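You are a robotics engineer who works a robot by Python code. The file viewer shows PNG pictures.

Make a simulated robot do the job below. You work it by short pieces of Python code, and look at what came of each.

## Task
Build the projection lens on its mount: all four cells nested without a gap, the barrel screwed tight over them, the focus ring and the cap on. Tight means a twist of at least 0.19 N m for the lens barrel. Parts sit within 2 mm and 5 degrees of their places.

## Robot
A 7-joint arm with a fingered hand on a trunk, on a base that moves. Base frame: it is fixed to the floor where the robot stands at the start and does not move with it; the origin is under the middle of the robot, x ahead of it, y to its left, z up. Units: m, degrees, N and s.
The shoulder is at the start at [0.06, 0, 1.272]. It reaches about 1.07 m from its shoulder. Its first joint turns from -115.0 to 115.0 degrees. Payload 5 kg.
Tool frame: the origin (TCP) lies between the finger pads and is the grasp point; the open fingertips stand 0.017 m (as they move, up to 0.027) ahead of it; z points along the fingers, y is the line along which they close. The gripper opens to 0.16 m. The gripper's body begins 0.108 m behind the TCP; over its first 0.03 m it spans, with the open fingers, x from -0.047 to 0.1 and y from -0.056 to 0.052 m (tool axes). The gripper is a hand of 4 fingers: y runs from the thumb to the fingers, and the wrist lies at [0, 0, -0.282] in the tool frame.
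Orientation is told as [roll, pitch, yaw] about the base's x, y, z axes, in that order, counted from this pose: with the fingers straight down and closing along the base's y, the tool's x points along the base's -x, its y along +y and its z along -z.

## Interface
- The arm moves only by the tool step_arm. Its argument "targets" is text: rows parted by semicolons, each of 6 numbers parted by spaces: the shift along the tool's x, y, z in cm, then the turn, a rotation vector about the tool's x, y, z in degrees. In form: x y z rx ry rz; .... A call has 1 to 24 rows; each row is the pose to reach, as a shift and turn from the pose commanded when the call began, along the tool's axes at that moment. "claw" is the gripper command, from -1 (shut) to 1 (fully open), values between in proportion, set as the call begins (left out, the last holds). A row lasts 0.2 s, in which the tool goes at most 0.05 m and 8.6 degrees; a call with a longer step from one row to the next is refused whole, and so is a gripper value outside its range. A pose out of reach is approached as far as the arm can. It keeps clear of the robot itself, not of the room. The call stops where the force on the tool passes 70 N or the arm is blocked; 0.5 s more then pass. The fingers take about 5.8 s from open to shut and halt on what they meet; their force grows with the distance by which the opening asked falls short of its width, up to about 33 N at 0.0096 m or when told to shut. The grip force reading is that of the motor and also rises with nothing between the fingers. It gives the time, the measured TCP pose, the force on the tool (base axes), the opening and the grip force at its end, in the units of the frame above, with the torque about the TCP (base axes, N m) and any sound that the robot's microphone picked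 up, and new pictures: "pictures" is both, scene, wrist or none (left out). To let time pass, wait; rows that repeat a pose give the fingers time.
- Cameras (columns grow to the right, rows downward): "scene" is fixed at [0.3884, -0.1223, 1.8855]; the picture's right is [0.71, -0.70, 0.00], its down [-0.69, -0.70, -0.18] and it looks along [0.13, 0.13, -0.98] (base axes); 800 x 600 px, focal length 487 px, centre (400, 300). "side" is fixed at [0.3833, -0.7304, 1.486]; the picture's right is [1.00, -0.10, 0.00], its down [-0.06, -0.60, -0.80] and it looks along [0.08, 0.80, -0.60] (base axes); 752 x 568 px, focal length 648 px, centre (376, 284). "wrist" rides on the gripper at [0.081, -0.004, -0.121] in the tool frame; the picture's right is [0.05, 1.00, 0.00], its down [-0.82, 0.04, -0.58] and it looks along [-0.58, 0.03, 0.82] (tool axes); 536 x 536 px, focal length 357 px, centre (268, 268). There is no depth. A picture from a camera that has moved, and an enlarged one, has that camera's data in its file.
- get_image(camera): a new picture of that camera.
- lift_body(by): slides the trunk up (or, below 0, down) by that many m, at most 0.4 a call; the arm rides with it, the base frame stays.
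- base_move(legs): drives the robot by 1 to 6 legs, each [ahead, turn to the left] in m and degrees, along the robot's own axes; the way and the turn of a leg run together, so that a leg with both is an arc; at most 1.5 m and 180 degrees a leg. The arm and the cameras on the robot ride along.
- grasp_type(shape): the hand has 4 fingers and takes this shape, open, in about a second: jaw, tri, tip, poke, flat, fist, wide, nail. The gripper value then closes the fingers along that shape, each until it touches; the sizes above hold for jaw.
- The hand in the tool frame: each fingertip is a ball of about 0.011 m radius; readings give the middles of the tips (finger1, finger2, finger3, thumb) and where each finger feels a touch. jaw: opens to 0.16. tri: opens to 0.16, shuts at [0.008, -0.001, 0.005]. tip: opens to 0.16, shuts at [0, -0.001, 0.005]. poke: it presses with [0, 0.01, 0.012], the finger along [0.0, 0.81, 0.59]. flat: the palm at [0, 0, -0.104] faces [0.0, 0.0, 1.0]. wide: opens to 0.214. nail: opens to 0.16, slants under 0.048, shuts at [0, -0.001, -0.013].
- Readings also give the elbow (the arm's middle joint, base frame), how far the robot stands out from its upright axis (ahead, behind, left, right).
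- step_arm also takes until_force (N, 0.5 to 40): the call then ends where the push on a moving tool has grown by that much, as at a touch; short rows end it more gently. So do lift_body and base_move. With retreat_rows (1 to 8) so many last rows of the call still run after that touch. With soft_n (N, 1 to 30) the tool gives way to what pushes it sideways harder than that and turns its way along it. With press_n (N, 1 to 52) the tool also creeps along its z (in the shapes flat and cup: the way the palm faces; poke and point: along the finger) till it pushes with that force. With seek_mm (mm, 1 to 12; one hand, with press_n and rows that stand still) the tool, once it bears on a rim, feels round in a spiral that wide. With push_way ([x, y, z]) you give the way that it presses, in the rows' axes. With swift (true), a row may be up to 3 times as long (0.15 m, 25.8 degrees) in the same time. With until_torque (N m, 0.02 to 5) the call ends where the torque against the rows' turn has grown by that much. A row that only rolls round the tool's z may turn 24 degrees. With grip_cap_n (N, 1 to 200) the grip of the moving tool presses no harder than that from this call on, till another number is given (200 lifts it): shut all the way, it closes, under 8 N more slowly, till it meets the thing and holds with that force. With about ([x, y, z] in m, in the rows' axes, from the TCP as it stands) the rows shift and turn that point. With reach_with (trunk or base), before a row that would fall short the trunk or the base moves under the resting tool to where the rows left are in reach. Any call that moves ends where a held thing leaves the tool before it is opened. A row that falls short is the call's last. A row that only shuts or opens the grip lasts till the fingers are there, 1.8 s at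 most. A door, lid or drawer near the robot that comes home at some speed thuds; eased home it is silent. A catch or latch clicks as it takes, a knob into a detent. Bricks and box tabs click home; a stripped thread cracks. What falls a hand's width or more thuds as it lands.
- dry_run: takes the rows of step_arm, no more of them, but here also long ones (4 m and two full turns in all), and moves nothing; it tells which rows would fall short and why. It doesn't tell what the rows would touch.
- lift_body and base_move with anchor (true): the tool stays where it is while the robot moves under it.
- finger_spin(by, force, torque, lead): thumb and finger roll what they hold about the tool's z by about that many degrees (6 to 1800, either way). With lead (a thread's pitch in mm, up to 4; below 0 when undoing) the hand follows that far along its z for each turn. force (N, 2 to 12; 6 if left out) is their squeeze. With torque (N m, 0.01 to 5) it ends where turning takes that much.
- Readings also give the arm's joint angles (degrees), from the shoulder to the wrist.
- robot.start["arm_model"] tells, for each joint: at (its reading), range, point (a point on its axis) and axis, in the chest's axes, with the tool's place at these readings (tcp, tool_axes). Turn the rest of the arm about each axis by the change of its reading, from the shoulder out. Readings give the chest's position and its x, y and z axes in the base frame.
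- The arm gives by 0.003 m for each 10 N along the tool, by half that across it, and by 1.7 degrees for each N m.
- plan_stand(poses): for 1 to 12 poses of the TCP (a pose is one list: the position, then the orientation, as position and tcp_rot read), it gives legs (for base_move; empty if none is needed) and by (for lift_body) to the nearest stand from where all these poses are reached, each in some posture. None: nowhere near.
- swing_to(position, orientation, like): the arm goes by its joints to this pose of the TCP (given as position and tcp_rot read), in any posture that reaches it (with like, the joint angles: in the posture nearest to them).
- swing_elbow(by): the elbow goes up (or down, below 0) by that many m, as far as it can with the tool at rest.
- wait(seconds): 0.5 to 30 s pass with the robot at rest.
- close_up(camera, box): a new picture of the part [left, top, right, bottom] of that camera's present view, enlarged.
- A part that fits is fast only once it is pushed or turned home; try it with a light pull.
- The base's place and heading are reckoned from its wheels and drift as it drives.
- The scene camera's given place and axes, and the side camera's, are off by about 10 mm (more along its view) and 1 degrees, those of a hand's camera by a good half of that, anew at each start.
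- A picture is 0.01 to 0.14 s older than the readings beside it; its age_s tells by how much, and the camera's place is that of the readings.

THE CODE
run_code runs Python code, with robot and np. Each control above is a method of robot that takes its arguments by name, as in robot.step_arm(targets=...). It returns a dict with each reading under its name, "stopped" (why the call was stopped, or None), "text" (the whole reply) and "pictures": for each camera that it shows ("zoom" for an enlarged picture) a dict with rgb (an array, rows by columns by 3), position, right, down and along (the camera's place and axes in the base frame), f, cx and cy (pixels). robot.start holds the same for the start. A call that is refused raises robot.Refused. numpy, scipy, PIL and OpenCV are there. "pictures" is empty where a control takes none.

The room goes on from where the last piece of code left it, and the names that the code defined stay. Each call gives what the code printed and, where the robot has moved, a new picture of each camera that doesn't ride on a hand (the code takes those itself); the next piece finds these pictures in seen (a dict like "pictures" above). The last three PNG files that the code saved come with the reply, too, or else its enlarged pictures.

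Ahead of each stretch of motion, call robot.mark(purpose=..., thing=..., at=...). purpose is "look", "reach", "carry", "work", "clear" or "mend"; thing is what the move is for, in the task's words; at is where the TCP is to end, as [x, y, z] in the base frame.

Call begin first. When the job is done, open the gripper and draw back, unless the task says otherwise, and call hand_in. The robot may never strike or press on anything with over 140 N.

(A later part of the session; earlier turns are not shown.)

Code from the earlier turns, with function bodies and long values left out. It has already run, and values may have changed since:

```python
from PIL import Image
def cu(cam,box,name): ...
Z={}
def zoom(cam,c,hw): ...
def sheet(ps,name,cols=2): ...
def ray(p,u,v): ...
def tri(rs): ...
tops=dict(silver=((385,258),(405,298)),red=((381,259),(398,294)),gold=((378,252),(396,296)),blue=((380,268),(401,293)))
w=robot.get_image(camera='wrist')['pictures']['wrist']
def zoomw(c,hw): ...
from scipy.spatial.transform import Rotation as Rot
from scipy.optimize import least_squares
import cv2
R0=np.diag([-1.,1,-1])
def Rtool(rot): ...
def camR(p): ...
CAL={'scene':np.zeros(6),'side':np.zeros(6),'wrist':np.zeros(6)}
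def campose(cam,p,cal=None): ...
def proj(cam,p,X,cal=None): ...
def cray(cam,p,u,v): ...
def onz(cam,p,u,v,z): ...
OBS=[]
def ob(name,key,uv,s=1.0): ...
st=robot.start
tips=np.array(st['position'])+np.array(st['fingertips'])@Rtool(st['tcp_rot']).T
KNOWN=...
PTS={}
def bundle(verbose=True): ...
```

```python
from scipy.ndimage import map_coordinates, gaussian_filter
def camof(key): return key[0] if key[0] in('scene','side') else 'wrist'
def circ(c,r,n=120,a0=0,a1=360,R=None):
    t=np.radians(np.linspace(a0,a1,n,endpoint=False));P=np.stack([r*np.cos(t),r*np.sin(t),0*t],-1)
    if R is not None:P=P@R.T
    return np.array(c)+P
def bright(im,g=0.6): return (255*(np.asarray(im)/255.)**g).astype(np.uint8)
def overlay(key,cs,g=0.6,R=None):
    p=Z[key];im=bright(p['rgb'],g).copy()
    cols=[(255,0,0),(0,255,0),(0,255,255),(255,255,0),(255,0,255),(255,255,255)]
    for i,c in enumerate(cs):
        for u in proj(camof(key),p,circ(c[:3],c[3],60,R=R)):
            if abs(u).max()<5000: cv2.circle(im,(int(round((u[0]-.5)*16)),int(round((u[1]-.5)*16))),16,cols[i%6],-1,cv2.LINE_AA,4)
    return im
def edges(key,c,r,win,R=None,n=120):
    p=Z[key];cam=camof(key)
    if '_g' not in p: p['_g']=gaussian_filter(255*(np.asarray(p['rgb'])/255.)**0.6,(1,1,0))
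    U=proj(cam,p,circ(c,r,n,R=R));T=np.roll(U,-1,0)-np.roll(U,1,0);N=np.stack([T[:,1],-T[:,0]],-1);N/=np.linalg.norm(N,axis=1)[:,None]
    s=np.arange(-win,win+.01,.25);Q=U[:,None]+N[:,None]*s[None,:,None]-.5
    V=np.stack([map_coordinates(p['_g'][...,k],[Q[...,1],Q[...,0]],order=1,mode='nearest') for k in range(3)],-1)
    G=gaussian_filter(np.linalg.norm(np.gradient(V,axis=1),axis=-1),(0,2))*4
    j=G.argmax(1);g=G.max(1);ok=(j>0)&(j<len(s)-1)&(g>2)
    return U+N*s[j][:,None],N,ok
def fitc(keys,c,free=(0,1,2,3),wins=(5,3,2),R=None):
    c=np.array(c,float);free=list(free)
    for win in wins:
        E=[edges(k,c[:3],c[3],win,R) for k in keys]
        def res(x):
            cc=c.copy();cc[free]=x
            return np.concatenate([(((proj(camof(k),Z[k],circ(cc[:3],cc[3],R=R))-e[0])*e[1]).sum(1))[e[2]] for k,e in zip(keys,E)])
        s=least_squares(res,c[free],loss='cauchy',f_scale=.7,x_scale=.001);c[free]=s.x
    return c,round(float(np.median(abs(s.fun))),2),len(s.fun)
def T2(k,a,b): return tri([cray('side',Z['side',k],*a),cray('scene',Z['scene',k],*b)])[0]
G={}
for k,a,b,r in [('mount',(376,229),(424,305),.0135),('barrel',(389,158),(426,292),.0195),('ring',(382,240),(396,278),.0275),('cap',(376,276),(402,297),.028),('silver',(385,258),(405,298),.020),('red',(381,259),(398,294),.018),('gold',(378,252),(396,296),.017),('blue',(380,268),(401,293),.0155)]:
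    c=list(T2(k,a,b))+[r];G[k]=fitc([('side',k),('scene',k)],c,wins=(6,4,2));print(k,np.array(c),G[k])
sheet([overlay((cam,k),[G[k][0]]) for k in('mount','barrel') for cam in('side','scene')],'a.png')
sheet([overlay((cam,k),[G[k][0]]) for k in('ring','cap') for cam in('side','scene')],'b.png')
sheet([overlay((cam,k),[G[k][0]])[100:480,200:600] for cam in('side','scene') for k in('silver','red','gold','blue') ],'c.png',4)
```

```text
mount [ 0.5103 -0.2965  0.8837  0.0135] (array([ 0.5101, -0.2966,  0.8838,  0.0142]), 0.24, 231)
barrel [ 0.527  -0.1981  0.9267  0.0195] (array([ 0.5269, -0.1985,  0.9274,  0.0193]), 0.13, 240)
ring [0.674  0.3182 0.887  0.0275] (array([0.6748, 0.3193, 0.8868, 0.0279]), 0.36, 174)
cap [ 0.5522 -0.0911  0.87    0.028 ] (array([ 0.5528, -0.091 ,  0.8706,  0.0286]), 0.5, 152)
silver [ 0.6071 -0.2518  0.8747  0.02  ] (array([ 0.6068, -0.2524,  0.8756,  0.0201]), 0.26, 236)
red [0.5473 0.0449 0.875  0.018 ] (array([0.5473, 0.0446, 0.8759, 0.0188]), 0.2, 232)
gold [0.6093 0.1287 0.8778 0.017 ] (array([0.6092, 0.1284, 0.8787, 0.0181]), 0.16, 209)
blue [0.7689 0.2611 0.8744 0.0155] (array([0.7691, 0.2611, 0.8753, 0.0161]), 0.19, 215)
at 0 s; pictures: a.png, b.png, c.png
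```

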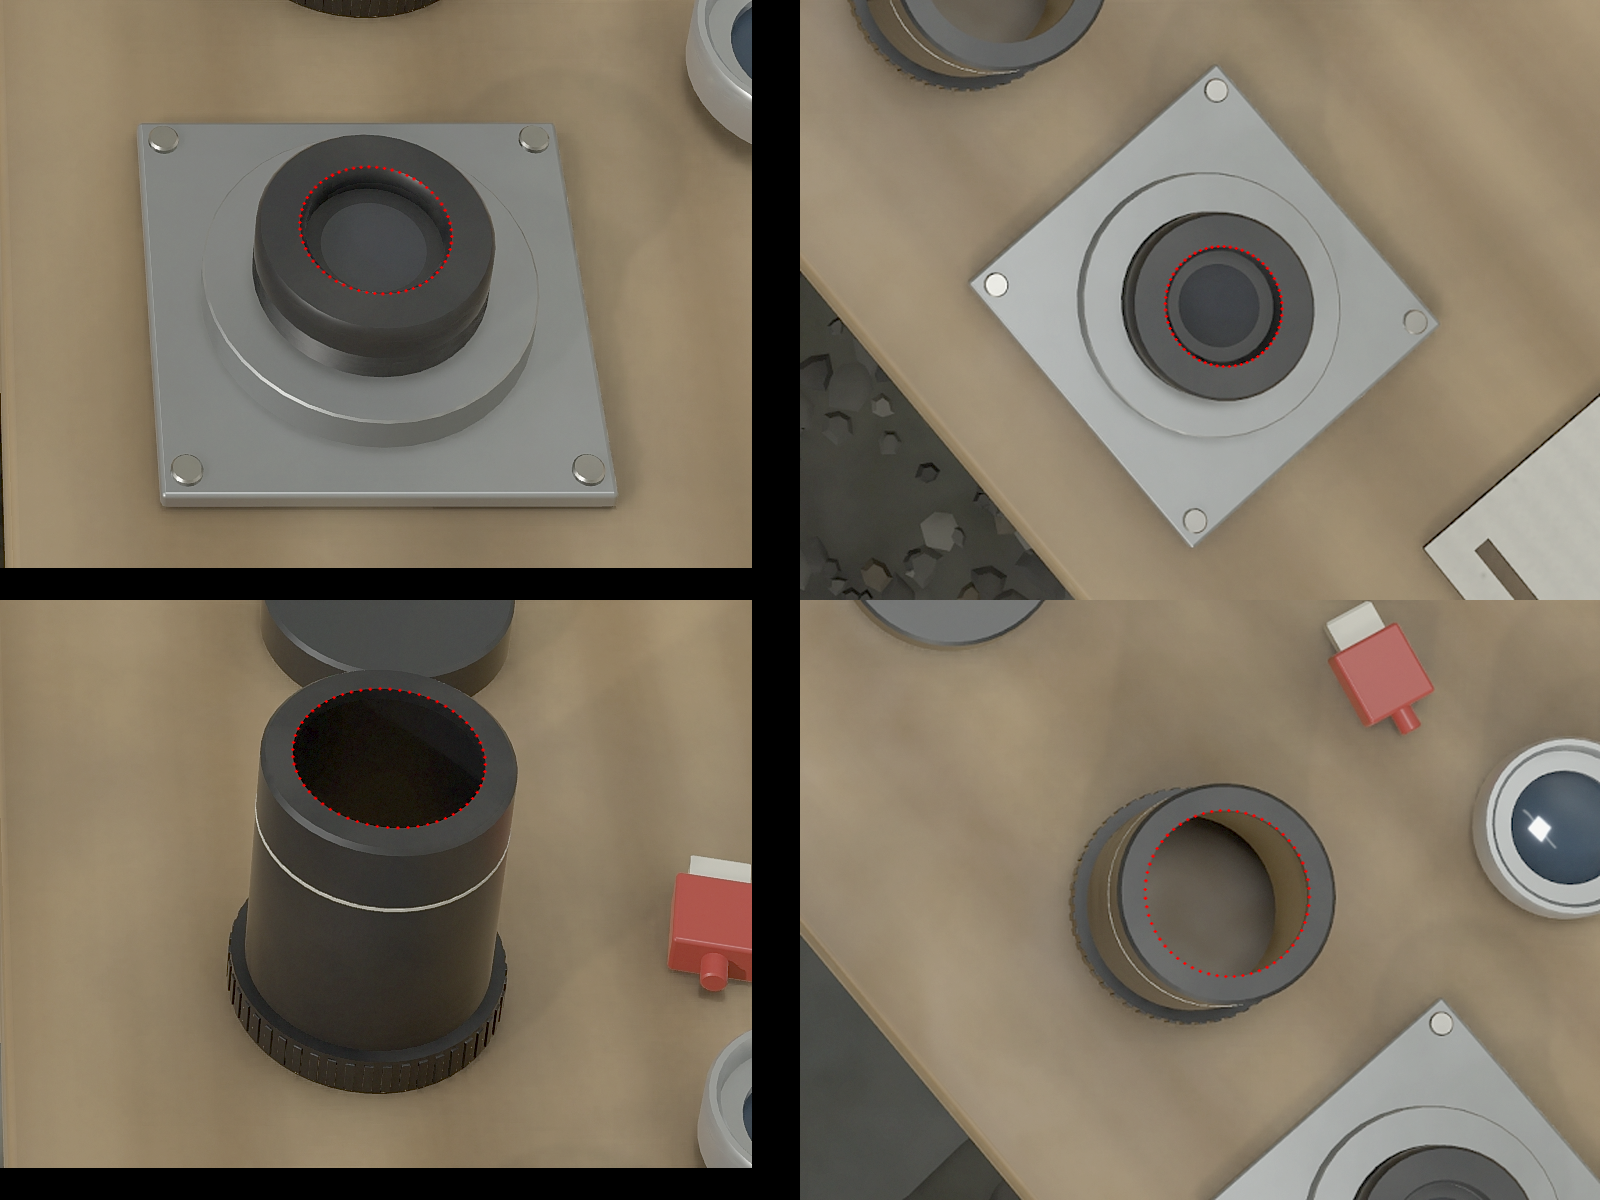

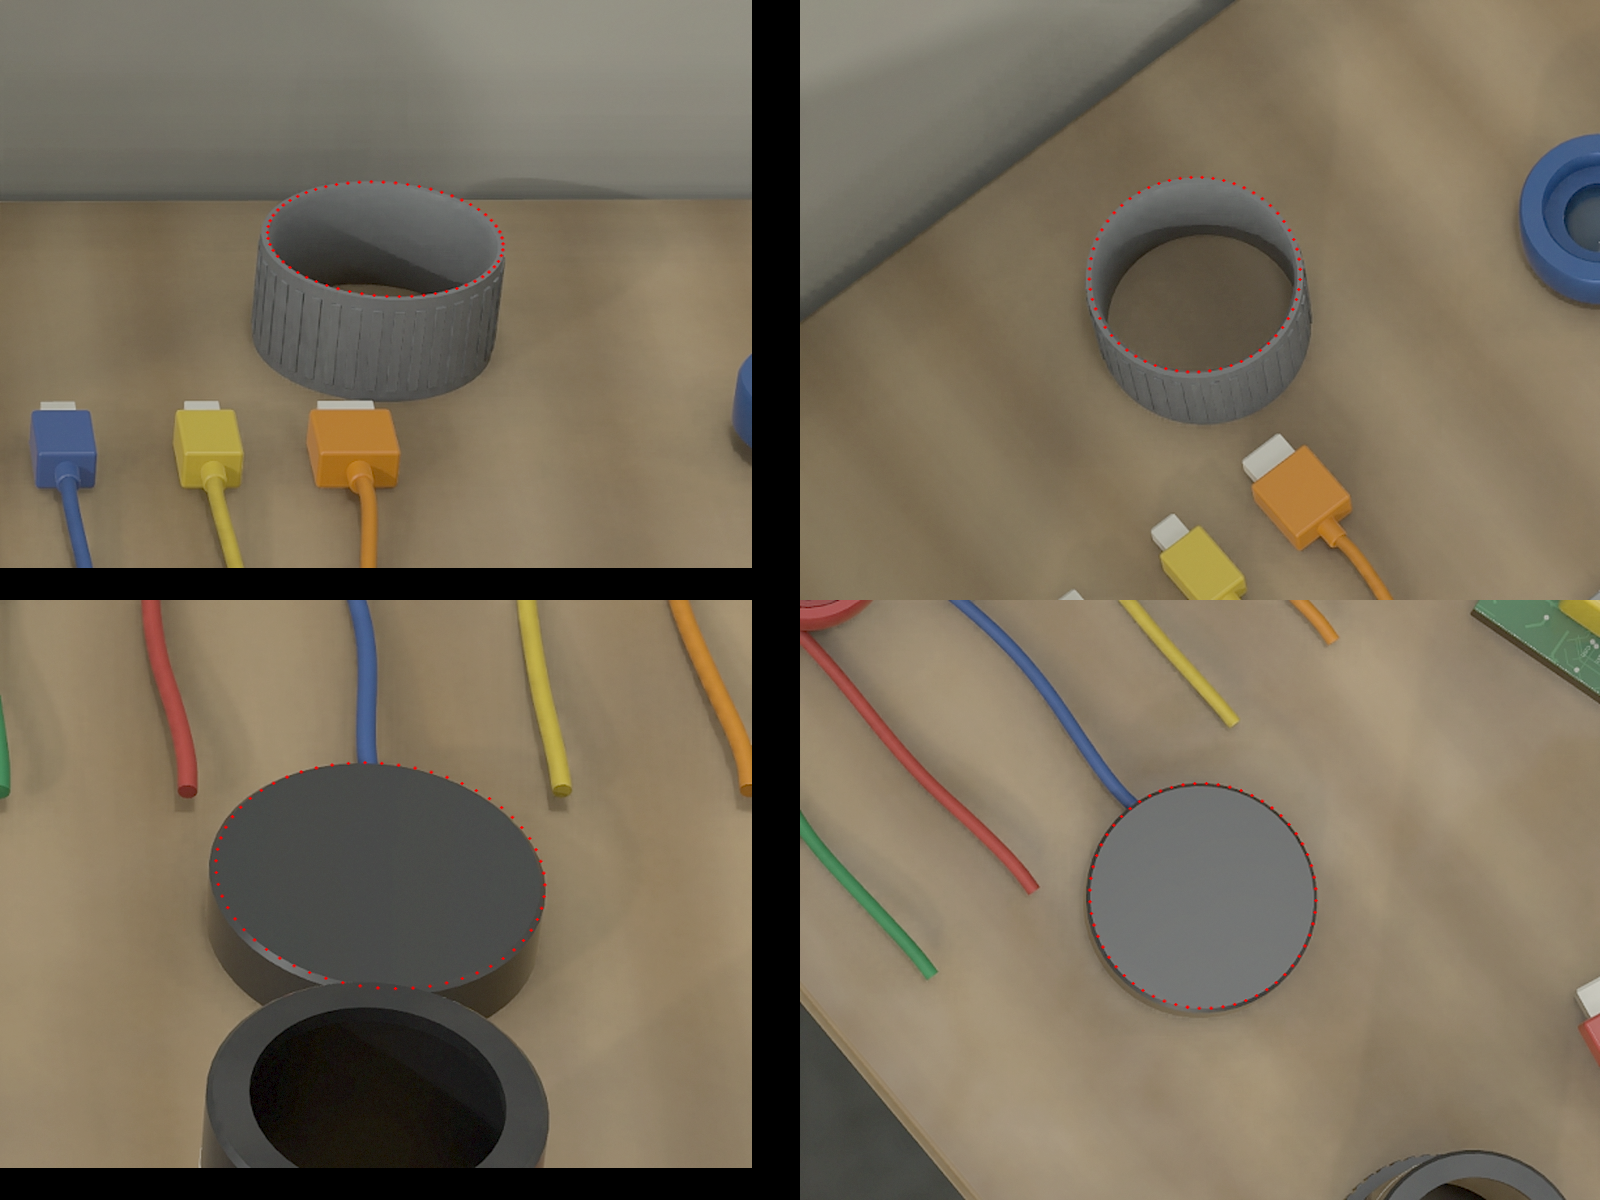

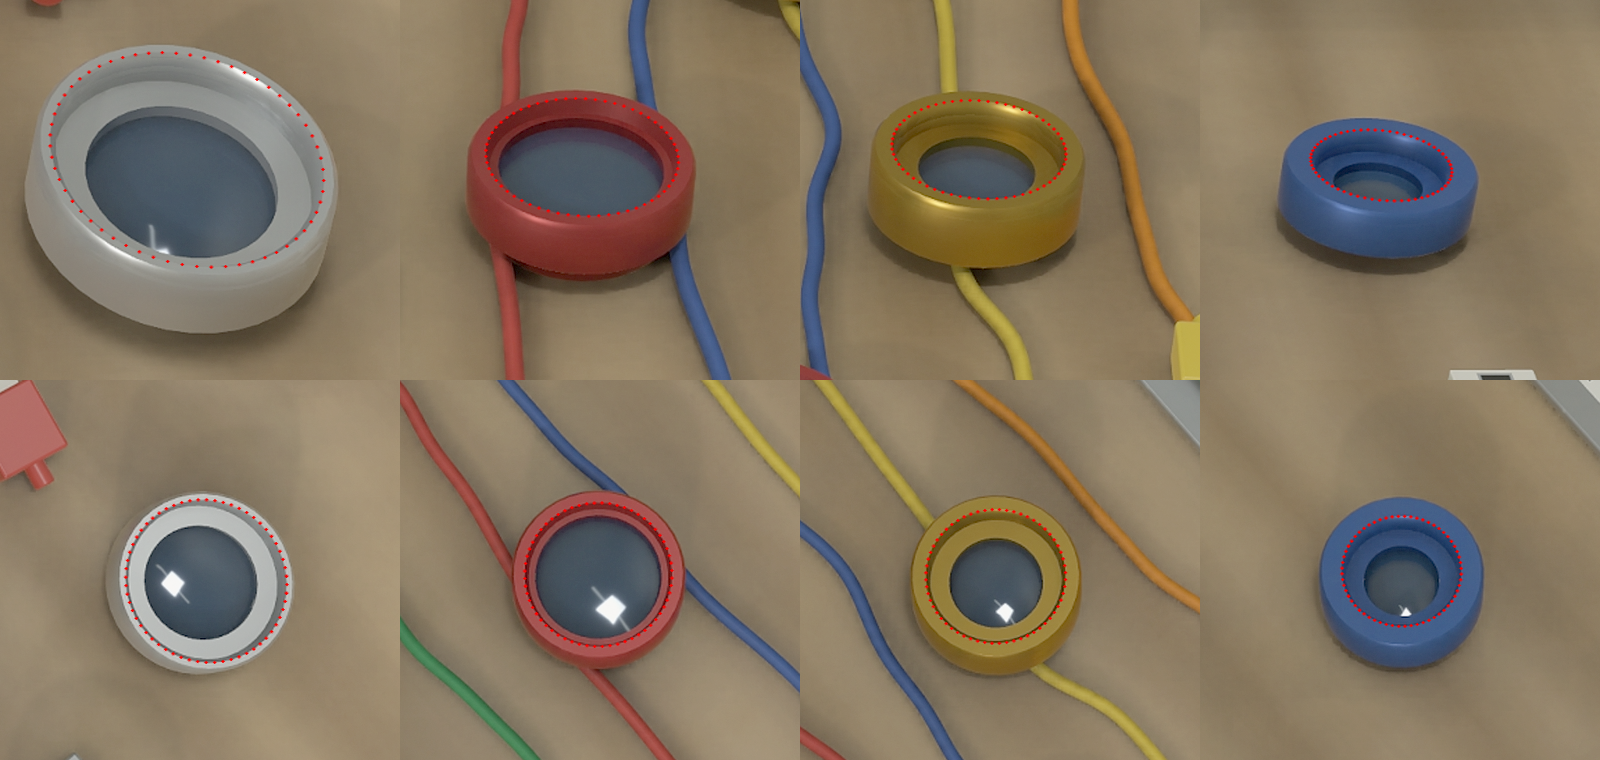

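```python
from scipy.interpolate import splprep, splev
S=dict(robot.start)
def show(r):
    print({k:v for k,v in r.items() if k not in('pictures','text','elbow','stands out','chest axes','arm_model','robot x, y, heading','trunk travel left (down, up)')})
def rows_for(poses,ref=None):
    p0=np.array(S['position']);Rr=Rtool(S['tcp_rot']) if ref is None else ref
    out=[]
    for p,R in poses:
        d=Rr.T@(np.array(p)-p0)*100;rv=np.degrees(Rot.from_matrix(Rr.T@R).as_rotvec())
        out.append(' '.join('%.3f'%v for v in list(d)+list(rv)))
    return '; '.join(out)
def path(wps,vmax=0.045,rad=0.05,amax=0.015,nmin=2):
    P=[np.array(S['position'],float)]+[np.array(w,float) for w in wps]
    pts=[P[0]]
    for i in range(1,len(P)-1):
        a,b,c=P[i-1:i+2];la=np.linalg.norm(b-a);lc=np.linalg.norm(c-b)
        ra=min(rad,la*(0.6 if i==1 else .5));rc=min(rad,lc*(0.8 if i==len(P)-2 else .5))
        s=b+(a-b)/la*ra;e=b+(c-b)/lc*rc
        for t in np.linspace(0,1,15):pts.append((1-t)**2*s+2*t*(1-t)*b+t*t*e)
    pts.append(P[-1]);pts=np.array(pts)
    L=np.r_[0,np.cumsum(np.linalg.norm(np.diff(pts,axis=0),axis=1))]
    for n in range(nmin,25):
        v=np.array([min(vmax,amax*(i+.7),amax*(n-i-.5)) for i in range(n)])
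        if v.sum()>=L[-1]:break
    s=np.cumsum(v)/v.sum()
    return np.stack([np.interp(s*L[-1],L,pts[:,k]) for k in range(3)],-1),s
RC=Rtool([0,0,0])   # commanded orientation
def go(wps,yaw=None,dry=False,vmax=0.045,rad=0.05,amax=0.015,nmin=2,R1=None,**kw):
    global S,RC
    pts,s=path(wps,vmax,rad,amax,nmin)
    if R1 is None: R1=RC if yaw is None else Rtool([0,0,yaw])
    rv=Rot.from_matrix(RC.T@R1).as_rotvec()
    t=rows_for([(p,RC@Rot.from_rotvec(rv*k).as_matrix()) for p,k in zip(pts,s)],RC)
    if dry: print(len(pts),robot.dry_run(targets=t)['text']);return
    S=robot.step_arm(targets=t,**kw);RC=R1;show(S);return S
def claw_for(w): return w/0.08-1
for u in[(262,187),(443,52)]:print(onz('scene',robot.start['pictures']['scene'],*u,0.858))
for u in[(178,383),(325,270)]:print('wall foot',onz('scene',robot.start['pictures']['scene'],*u,0.))
go([[0.5,-0.17,1.08],[0.769,0.261,0.99],[0.769,0.261,0.876]],dry=True)
print(robot.plan_stand(poses=[[0.769,0.261,0.876,0,0,0],[0.675,0.319,0.88,0,0,0],[0.51,-0.297,0.89,0,0,0],[0.51,-0.297,1.05,0,0,0]])['text'])
```

```text
[0.5131 0.402  0.858 ]
[1.0499 0.3524 0.858 ]
wall foot [-0.1432  0.4794  0.    ]
wall foot [0.5534 0.4045 0.    ]
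22 every row is in reach
fingertips at the last pose, as now bent (base frame): [[0.738, 0.351, 0.869], [0.768, 0.351, 0.869], [0.798, 0.351, 0.869], [0.768, 0.169, 0.872]]
legs: [[0.15, 0.0]]
by: 0.0
at 0 s; pictures: scene, side
```

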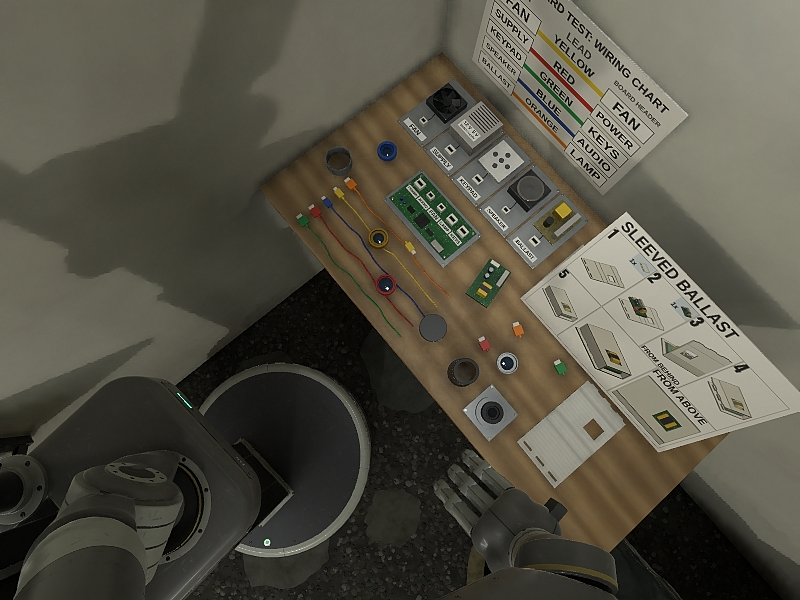

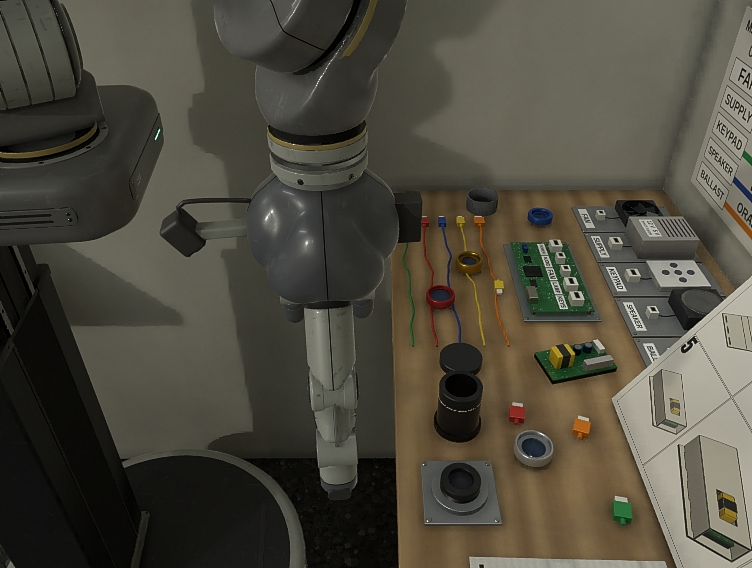

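```python
robot.mark(purpose='reach',thing='blue lens cell',at=[0.769,0.261,0.88])
go([[0.769,0.261,0.99],[0.769,0.261,0.935]],claw=claw_for(0.075),pictures='wrist')
def wsave(p,name='w.png'): Image.fromarray(bright(p['rgb'],.8)).resize((1072,1072),Image.LANCZOS).save(name)
Z['w1','full']=robot.get_image(camera='wrist')['pictures']['wrist'];wsave(Z['w1','full'])
ST={'w1':dict(S)}
```

```text
{'stopped': None, 'time_s': 4.8, 'position': [0.7661, 0.2608, 0.9355], 'tcp_rot': [0.1, 0.0, 0.1], 'contact_force': [0.4, -0.1, -0.2], 'moment': [0.01, -0.02, -0.02], 'gripper_width': 0.0753, 'grasp_force': 0.1, 'shape': 'jaw', 'fingertips': [[0.0297, 0.0481, 0.0063], [-0.0006, 0.049, 0.0056], [-0.0303, 0.0483, 0.0064], [0.0001, -0.0515, 0.0048]], 'joint angles': [-14.1, 73.6, 17.1, 42.6, -40.0, 77.6, -85.2], "joints allow a turn about the tool's z of": [280.0, -90.0], 'chest position': [0.0002, 0.0008, 1.2727]}
at 5 s; pictures: scene, side, w.png
```

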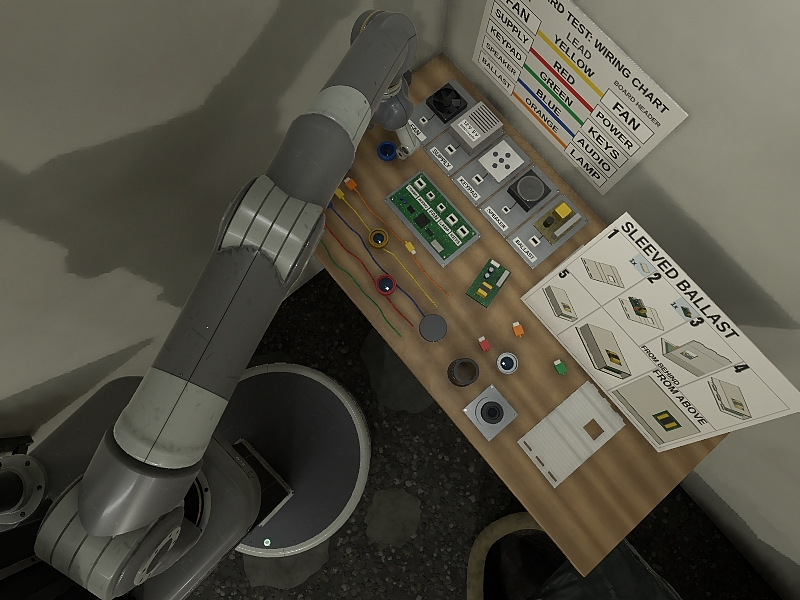

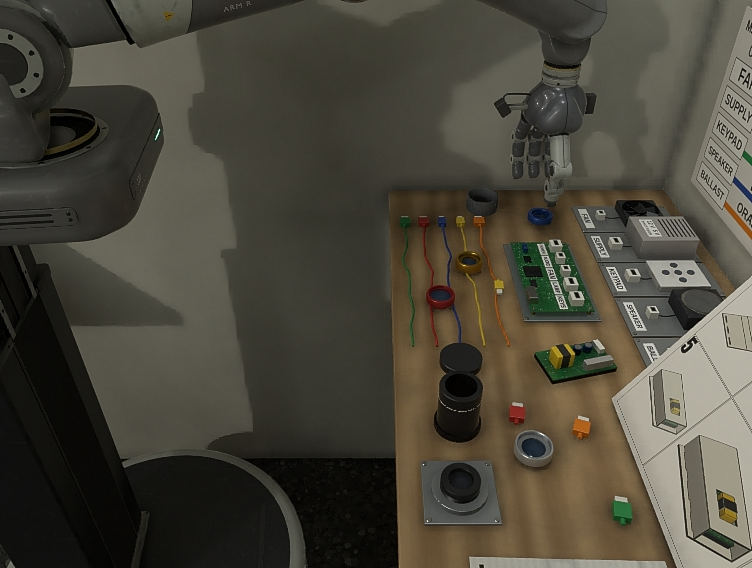

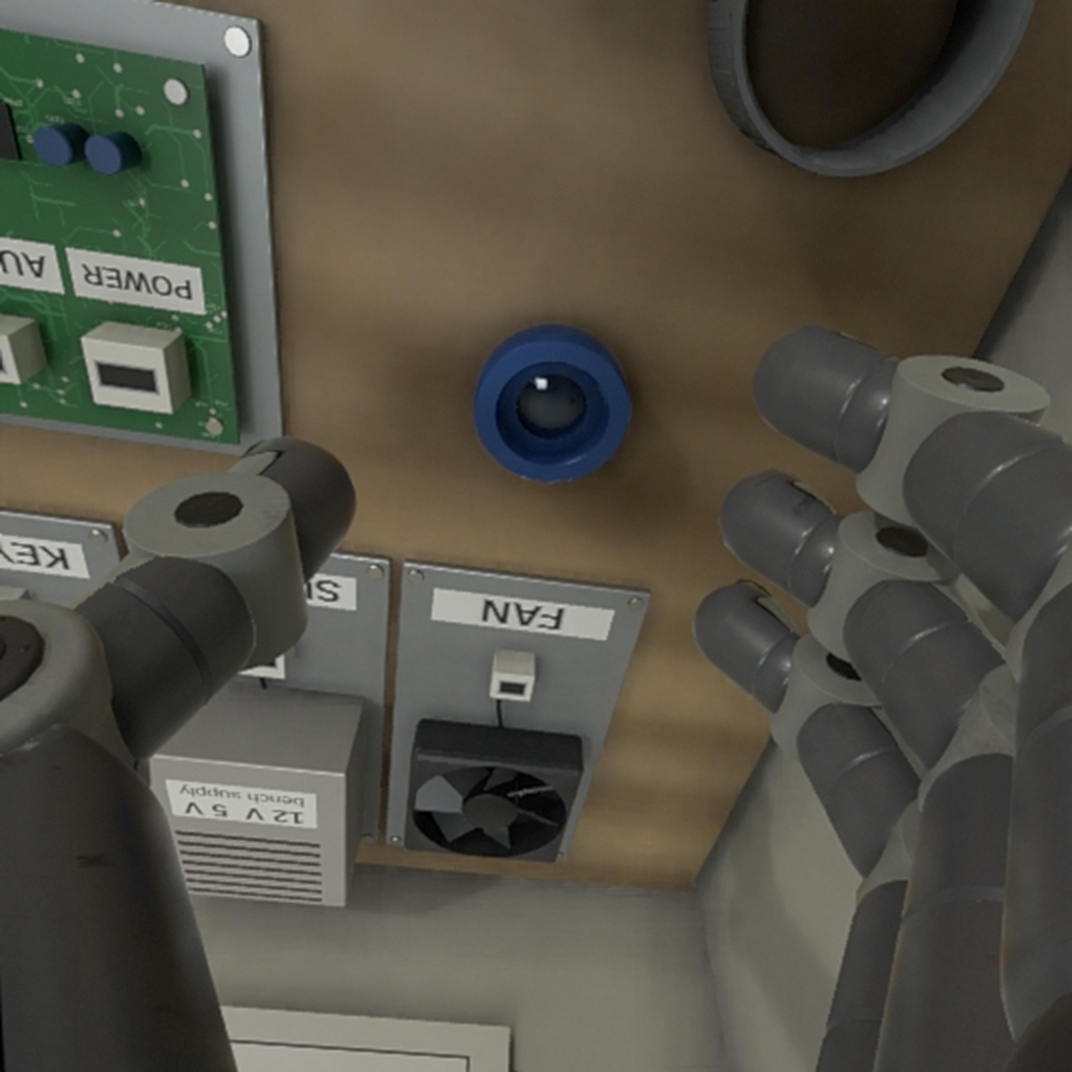

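```python
def wz(tag,name,X,hw):
    u=proj('wrist',Z[tag,'full'],X);u=np.clip(u,hw,536-hw)
    Z[tag,name]=zoomw(u,hw);return Z[tag,name]
def markpts(key,Xs,g=.7):
    p=Z[key];im=bright(p['rgb'],g).copy()
    for X in Xs:
        u=proj(camof(key),p,X);cv2.drawMarker(im,(int(u[0]),int(u[1])),(255,0,0),cv2.MARKER_CROSS,8);print(key,u)
    return im
def tipsW(s): return np.array(s['position'])+np.array(s['fingertips'])@Rtool(s['tcp_rot']).T
def balls(key,s,im=None,r=.011):
    p=Z[key];im=bright(p['rgb'],.7).copy() if im is None else im
    o,_=campose(camof(key),p)
    for X in tipsW(s):
        d=(X-o)/np.linalg.norm(X-o);a=np.cross(d,[0,1,0.1]);a/=np.linalg.norm(a);R=np.stack([a,np.cross(d,a),d],1)
        for u in proj(camof(key),p,circ(X,r,36,R=R)):
            if abs(u).max()<5000:cv2.circle(im,(int(u[0]),int(u[1])),1,(0,255,0),-1)
    return im
ims=[]
for n in('t_bFL','t_fF','t_fN'):
    wz('w1',n,PTS[n],45);ims.append(markpts(('w1',n),[PTS[n]]))
wz('w1','blue',G['blue'][0][:3],55);ims.append(overlay(('w1','blue'),[G['blue'][0]]))
sheet(ims,'a.png')
tw=tipsW(S)
wz('w1','f',tw[1],110);wz('w1','th',tw[3],60)
Z['side','h1']=zoom('side',(540,185),45);Z['scene','h1']=zoom('scene',(395,145),36)
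sheet([balls(k,S) for k in[('w1','th'),('w1','f'),('side','h1'),('scene','h1')]],'b.png')
```

```text
('w1', 't_bFL') [268.2422  61.9977]
('w1', 't_fF') [267.874  268.0879]
('w1', 't_fN') [268.0474 268.0083]
at 5 s; pictures: a.png, b.png
```

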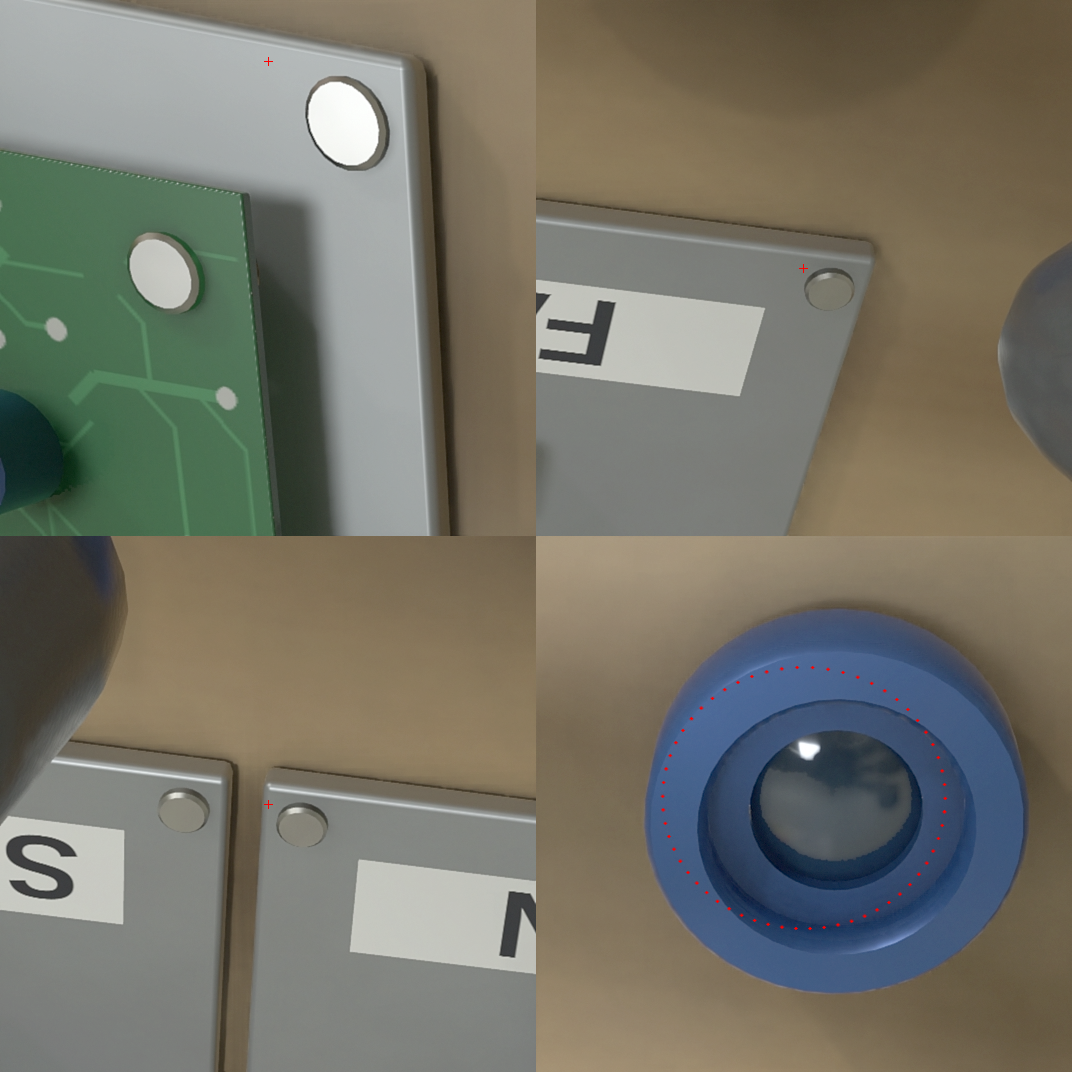

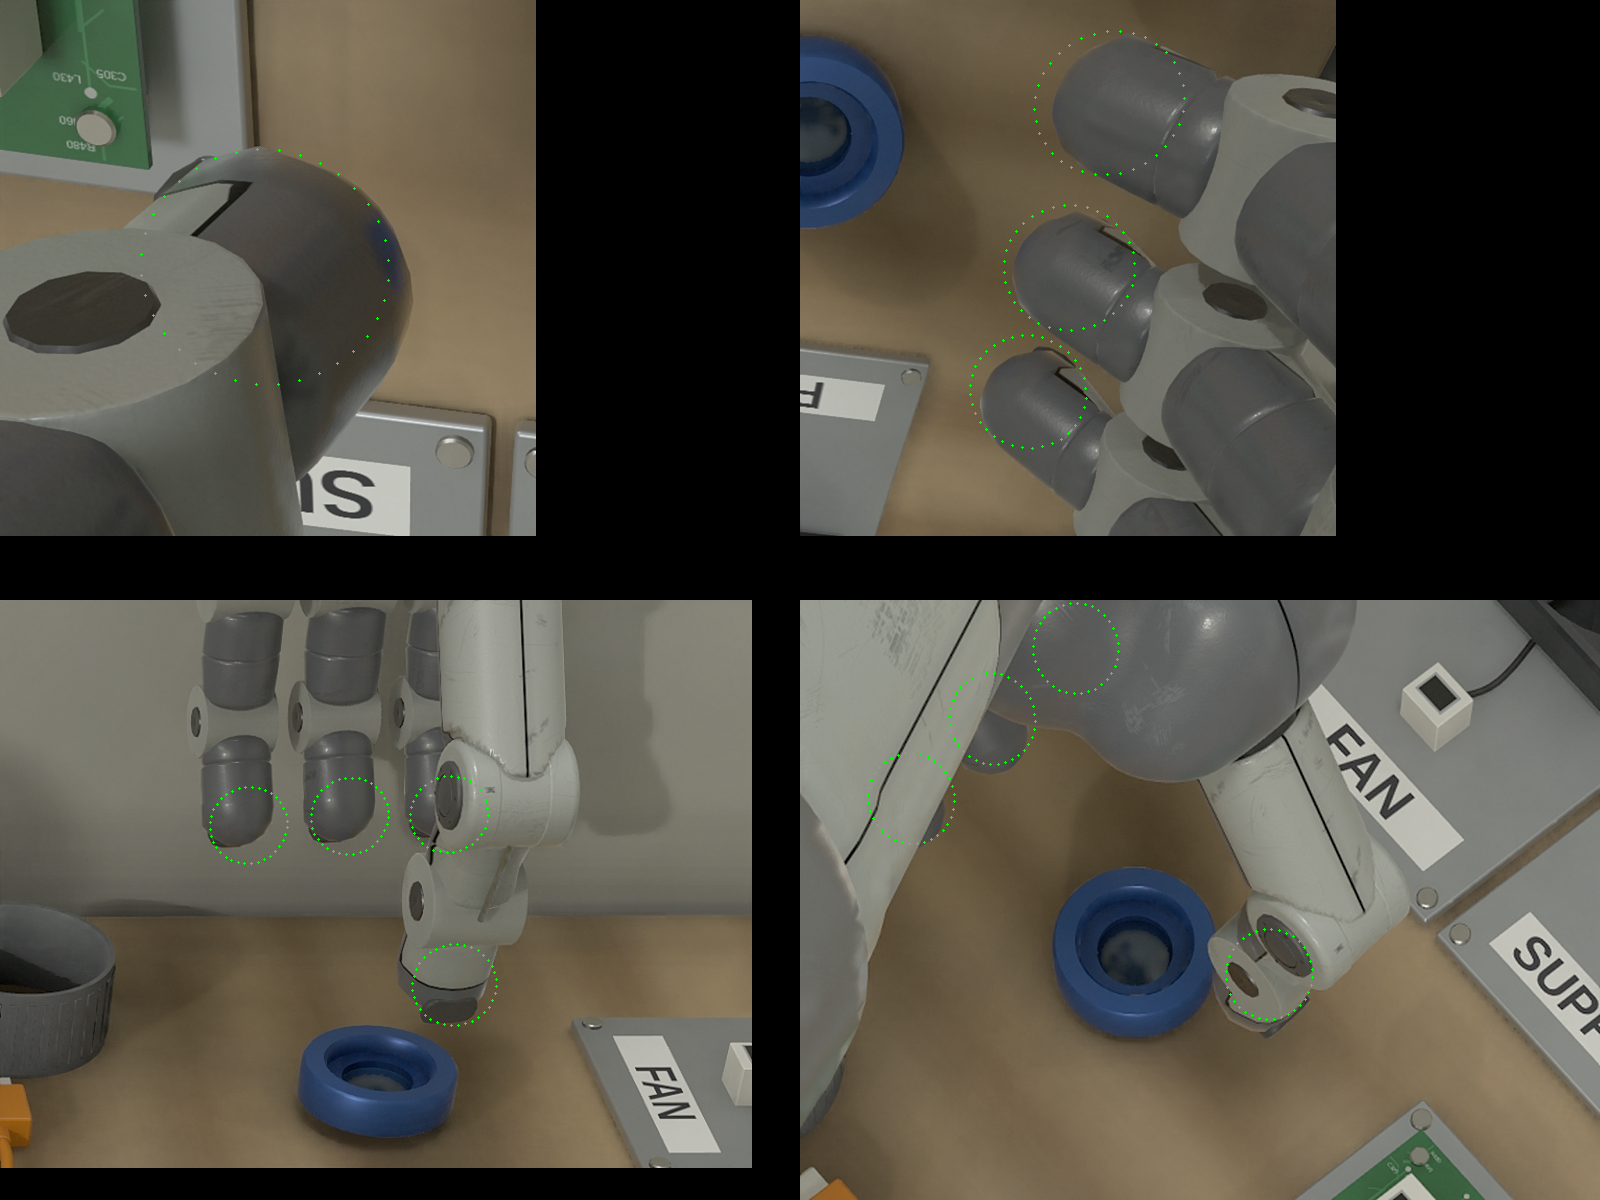

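```python
ob('t_bFL',('w1','t_bFL'),(344,123));ob('t_fF',('w1','t_fF'),(293,291));ob('t_fN',('w1','t_fN'),(301,291))
ob('t_suF',('w1','t_fN'),(182,277));ob('t_suF',('scene','blue'),(726,283));ob('t_suF',('side','board'),(424,162))
cb=onz('wrist',Z['w1','blue'],300,283,.880)
fb=fitc([('w1','blue')],list(cb)+[.0161],free=(0,1,2),wins=(8,5,3));print(fb)
def obX(name,key,X,s=1.): ob(name,key,proj(camof(key),Z[key],X)-.5,s)
obX('blue',('w1','blue'),fb[0][:3])
for k in('mount','barrel','silver','red','gold','blue'):
    for cam in('side','scene'):
        f=fitc([(cam,k)],G[k][0],free=(0,1,3),wins=(3,2));obX(k,(cam,k),f[0][:3],.5)
f=fitc([('w0','mount')],G['mount'][0],free=(0,1,3),wins=(3,2));print(f);obX('mount',('w0','mount'),f[0][:3],.5)
for k,a,b in [('ring',(382,240),(396,278)),('cap',(376,276),(402,297))]:
    ob(k,('side',k),a);ob(k,('scene',k),b)
for key,i,uv,s in[(('w1','f'),0,(320,108),7),(('w1','f'),1,(272,274),7),(('w1','f'),2,(233,402),6),(('w1','th'),3,(280,280),12),(('side','h1'),0,(237,212),4),(('side','h1'),1,(339,206),4),(('side','h1'),3,(445,380),5),(('scene','h1'),1,(190,133),5)]:
    KNOWN.append((camof(key),Z[key],tw[i],uv,(s,s)))
bundle()
fb=fitc([('w1','blue')],list(PTS['blue'])+[.0161],free=(0,1,3),wins=(8,5,3));print(fb)
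sheet([overlay(('w1','blue'),[fb[0]]),balls(('w1','f'),S)],'a.png')
```

```text
(array([0.7728, 0.2651, 0.8745, 0.0161]), 0.24, 115)
(array([ 0.5102, -0.2966,  0.8838,  0.0142]), 0.2, 110)
cost 16.130829649643697 184
scene [ 0.0062 -0.0013 -0.0036  0.0094  0.0197  0.0178] [0.0031 0.0023 0.0013 0.0021 0.0033 0.0013]
side [-0.0027  0.0018  0.0015 -0.0003 -0.0053  0.0078] [0.0012 0.0014 0.0016 0.0014 0.0013 0.0022]
wrist [-0.0008 -0.001   0.0008  0.0016 -0.002  -0.0061] [0.0007 0.0006 0.0009 0.0024 0.002  0.0023]
barrel [ 0.5282 -0.1981  0.9232] [0.0006 0.0007 0.0009]
blue [0.7738 0.2643 0.8703] [0.0005 0.0006 0.0009]
c1 [ 0.4925 -0.4906  0.8546] [0.0011 0.0011 0.0023]
c2 [ 0.5059 -0.3755  0.8562] [0.001  0.0009 0.0018]
cap [ 0.5541 -0.0902  0.8654] [0.0006 0.0007 0.0009]
gold [0.6122 0.131  0.8739] [0.0005 0.0006 0.0009]
mount [ 0.511  -0.2967  0.8795] [0.0007 0.0008 0.0009]
red [0.5496 0.0467 0.8712] [0.0005 0.0007 0.0009]
ring [0.6782 0.3221 0.882 ] [0.0006 0.0008 0.001 ]
s_mFL [ 0.4779 -0.2562  0.8586] [0.0007 0.0008 0.0009]
s_mFR [ 0.5513 -0.2635  0.8586] [0.0007 0.0008 0.0009]
s_mNL [ 0.4706 -0.3297  0.8586] [0.0007 0.0008 0.001 ]
s_mNR [ 0.5441 -0.337   0.8586] [0.0008 0.0008 0.0009]
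silver [ 0.6084 -0.2525  0.871 ] [0.0007 0.0007 0.0009]
t_bFL [0.6906 0.1868 0.8579] [0.0006 0.0006 0.0009]
t_bNL [ 0.6715 -0.0102  0.8579] [0.0007 0.0008 0.0009]
t_bNR [ 0.7766 -0.0214  0.8579] [0.0008 0.0007 0.0009]
t_baF [ 0.8154 -0.0739  0.8579] [0.0009 0.0008 0.0009]
t_baN [ 0.8074 -0.1531  0.8579] [0.001  0.0008 0.0009]
t_fF [0.8525 0.3006 0.8579] [0.0006 0.0006 0.0009]
t_fN [0.8446 0.221  0.858 ] [0.0006 0.0006 0.0009]
t_kF [0.8328 0.1127 0.8579] [0.0007 0.0008 0.0009]
t_kN [0.8255 0.0328 0.8579] [0.0008 0.0008 0.0009]
t_spF [0.8244 0.0189 0.8579] [0.0008 0.0008 0.0009]
t_spN [ 0.8168 -0.0605  0.8579] [0.0008 0.0007 0.0009]
t_suF [0.8433 0.207  0.8579] [0.0006 0.0006 0.0009]
known [ 0.0481 -1.1004  0.0518  0.3208  0.0325  0.0493  0.0211  0.4701 -0.1768  0.1637  0.8168  0.1404  0.4373 -0.4095 -0.933   0.2402  0.3818  1.4821
  0.0895  0.6963 -0.0841 -0.6924 -0.3782 -0.4681]
(array([0.7737, 0.2644, 0.8703, 0.0162]), 0.23, 114)
at 5 s; pictures: a.png
```

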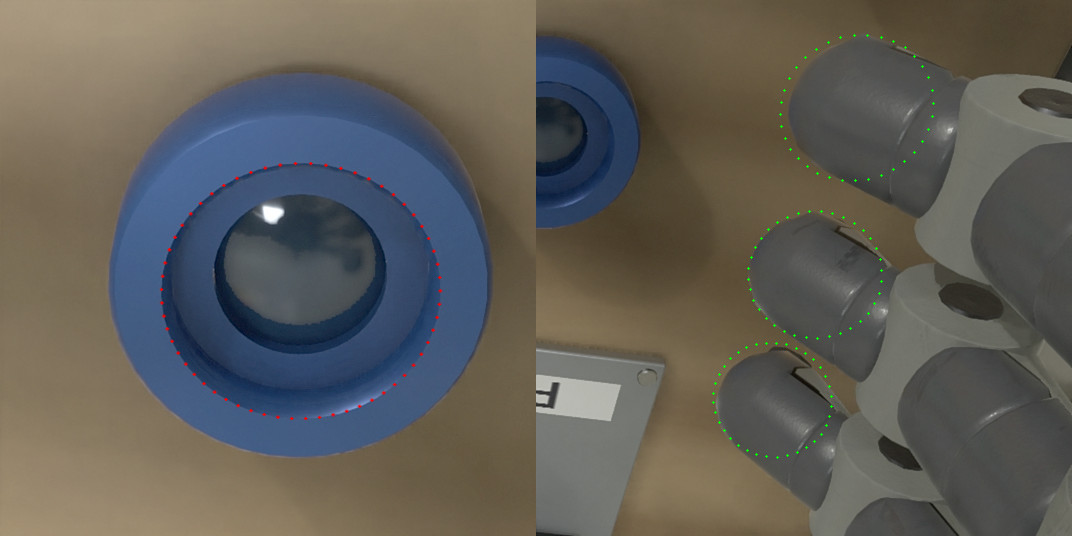

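```python
robot.mark(purpose='reach',thing='blue lens cell',at=[0.7737,0.2654,0.871])
go([[0.7737,0.2654,0.90],[0.7737,0.2654,0.871]],vmax=0.012,amax=0.006,until_force=4)
def grip(claw,n=1,**kw):
    global S
    S=robot.step_arm(targets='; '.join(['0 0 0 0 0 0']*n),claw=claw,**kw);show(S)
def look(tag,X=None,hw=100):
    Z[tag,'full']=robot.get_image(camera='wrist')['pictures']['wrist'];ST[tag]=dict(S)
    X=np.array(S['position'])-[0,0,.008] if X is None else X
    wz(tag,'z',X,hw)
    Z['side',tag]=zoom('side',proj('side',robot.start['pictures']['side'],X),48)
    sheet([cv2.resize(bright(Z[tag,'z']['rgb'],.7),(804,804),interpolation=cv2.INTER_CUBIC),bright(Z['side',tag]['rgb'],.7)],'a.png')
if S['stopped'] is None and np.linalg.norm(np.array(S['position'])-[0.7737,0.2654,0.871])<0.002:
    grip(-1,grip_cap_n=12)
look('w2')
```

```text
{'stopped': None, 'time_s': 7.9, 'position': [0.7746, 0.2659, 0.87], 'tcp_rot': [0.1, 0.0, 0.1], 'contact_force': [0.2, -0.2, 1.0], 'moment': [0.0, -0.02, 0.03], 'gripper_width': 0.0753, 'grasp_force': 0.1, 'shape': 'jaw', 'fingertips': [[0.0297, 0.0481, 0.0063], [-0.0006, 0.049, 0.0056], [-0.0303, 0.0483, 0.0064], [0.0001, -0.0515, 0.0048]], 'touch': [None, None, [-0.0323, 0.0609, 0.0037], None], 'joint angles': [-15.9, 83.6, 16.4, 31.5, -40.0, 78.2, -86.9], "joints allow a turn about the tool's z of": [270.0, -90.0], 'chest position': [0.0003, 0.0009, 1.2727]}
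{'stopped': None, 'time_s': 11.0, 'position': [0.7747, 0.266, 0.87], 'tcp_rot': [0.1, 0.0, 0.1], 'contact_force': [-0.9, 0.5, -0.7], 'mean force': [0.03, 0.01, 0.01], 'moment': [0.01, -0.04, 0.0], 'gripper_width': 0.0, 'grasp_force': 3.3, 'shape': 'jaw', 'fingertips': [[0.0298, 0.0078, 0.006], [0.0, 0.0109, 0.0069], [-0.0304, 0.0076, 0.0058], [0.0002, -0.0095, 0.0042]], 'joint angles': [-15.9, 83.6, 16.4, 31.5, -40.0, 78.2, -86.9], "joints allow a turn about the tool's z of": [270.0, -90.0], 'chest position': [0.0003, 0.0009, 1.2726]}
at 11 s; pictures: scene, side, a.png
```

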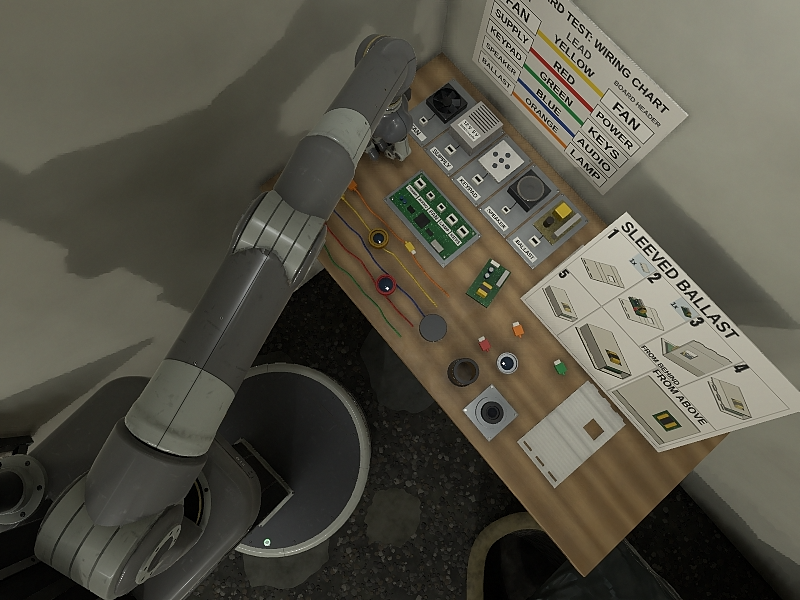

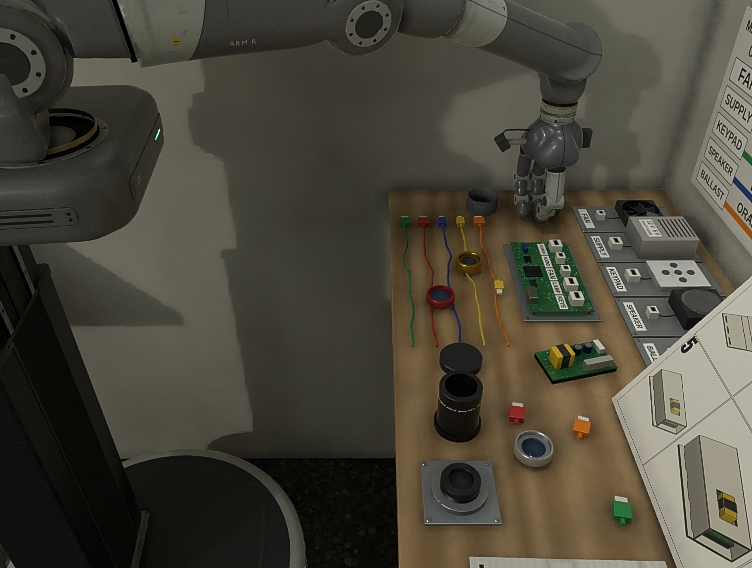

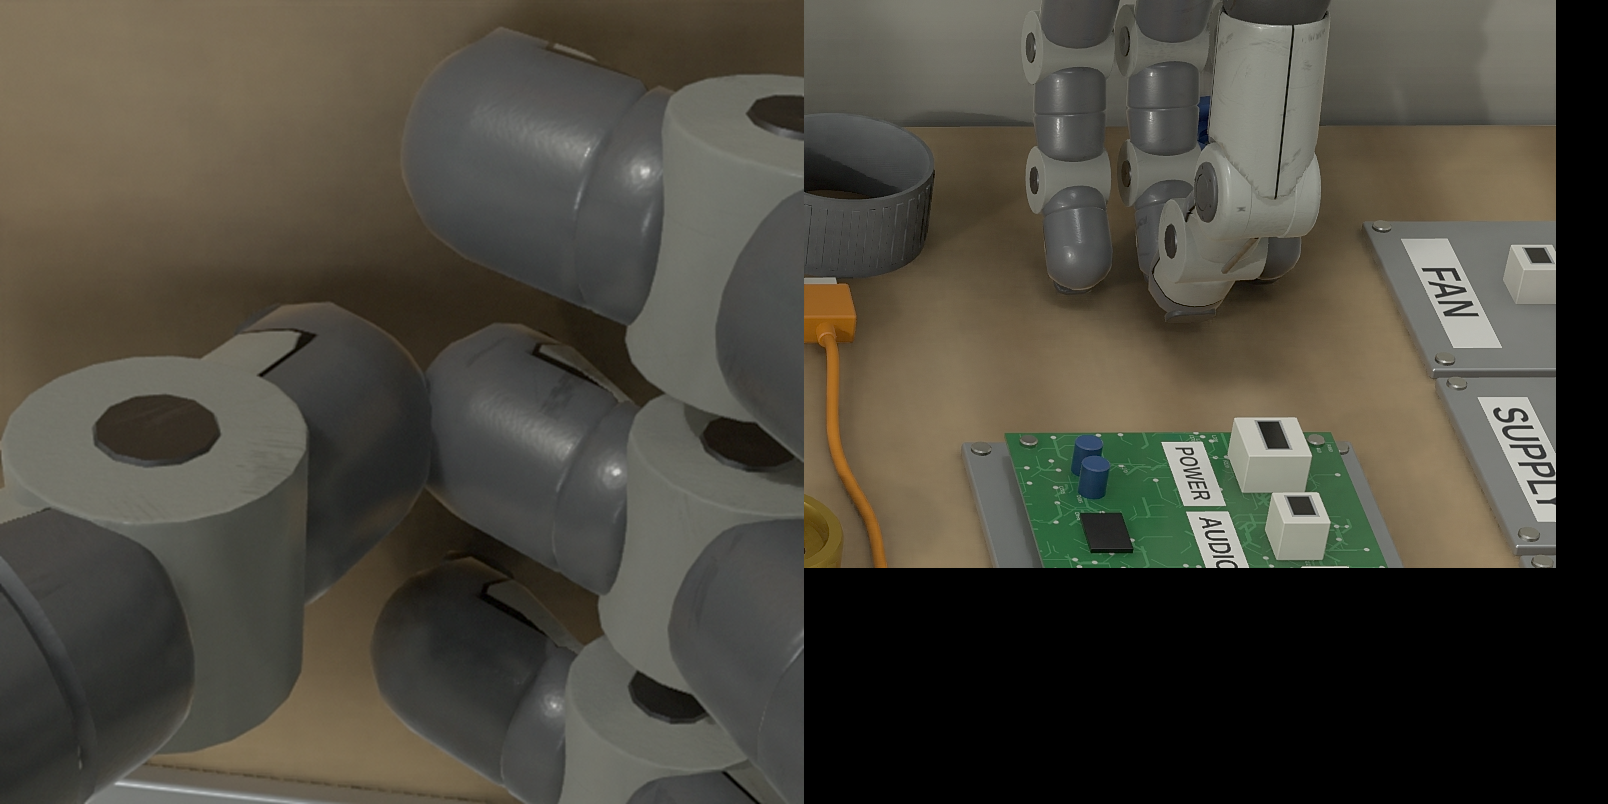

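```python
print(S['text'])
wsave(Z['w2','full'])
a=zoom('side',(542,192),36);b=zoom('scene',(365,115),60)
sheet([bright(a['rgb']),bright(b['rgb'])],'a.png')
```

```text
time_s: 11.0
position: [0.7747, 0.266, 0.87]
tcp_rot: [0.1, 0.0, 0.1]
contact_force: [-0.9, 0.5, -0.7]
mean force: [0.03, 0.01, 0.01]
moment: [0.01, -0.04, 0.0]
gripper_width: 0.0
grasp_force: 3.3
shape: jaw
fingertips: [[0.0298, 0.0078, 0.006], [0.0, 0.0109, 0.0069], [-0.0304, 0.0076, 0.0058], [0.0002, -0.0095, 0.0042]]
joint angles: [-15.9, 83.6, 16.4, 31.5, -40.0, 78.2, -86.9]
elbow: [0.4321, 0.1171, 1.2755]
joints allow a turn about the tool's z of: [270.0, -90.0]
trunk travel left (down, up): [-0.881, 0.109]
robot x, y, heading: [-0.0023, -0.0038, -0.1]
stands out: [0.828, 0.302, 0.345, 0.345]
chest position: [0.0003, 0.0009, 1.2726]
chest axes: [[1.0, 0.0, -0.0001], [0.0, 1.0, -0.0002], [0.0001, 0.0002, 1.0]]
at 11 s; pictures: w.png, a.png
```

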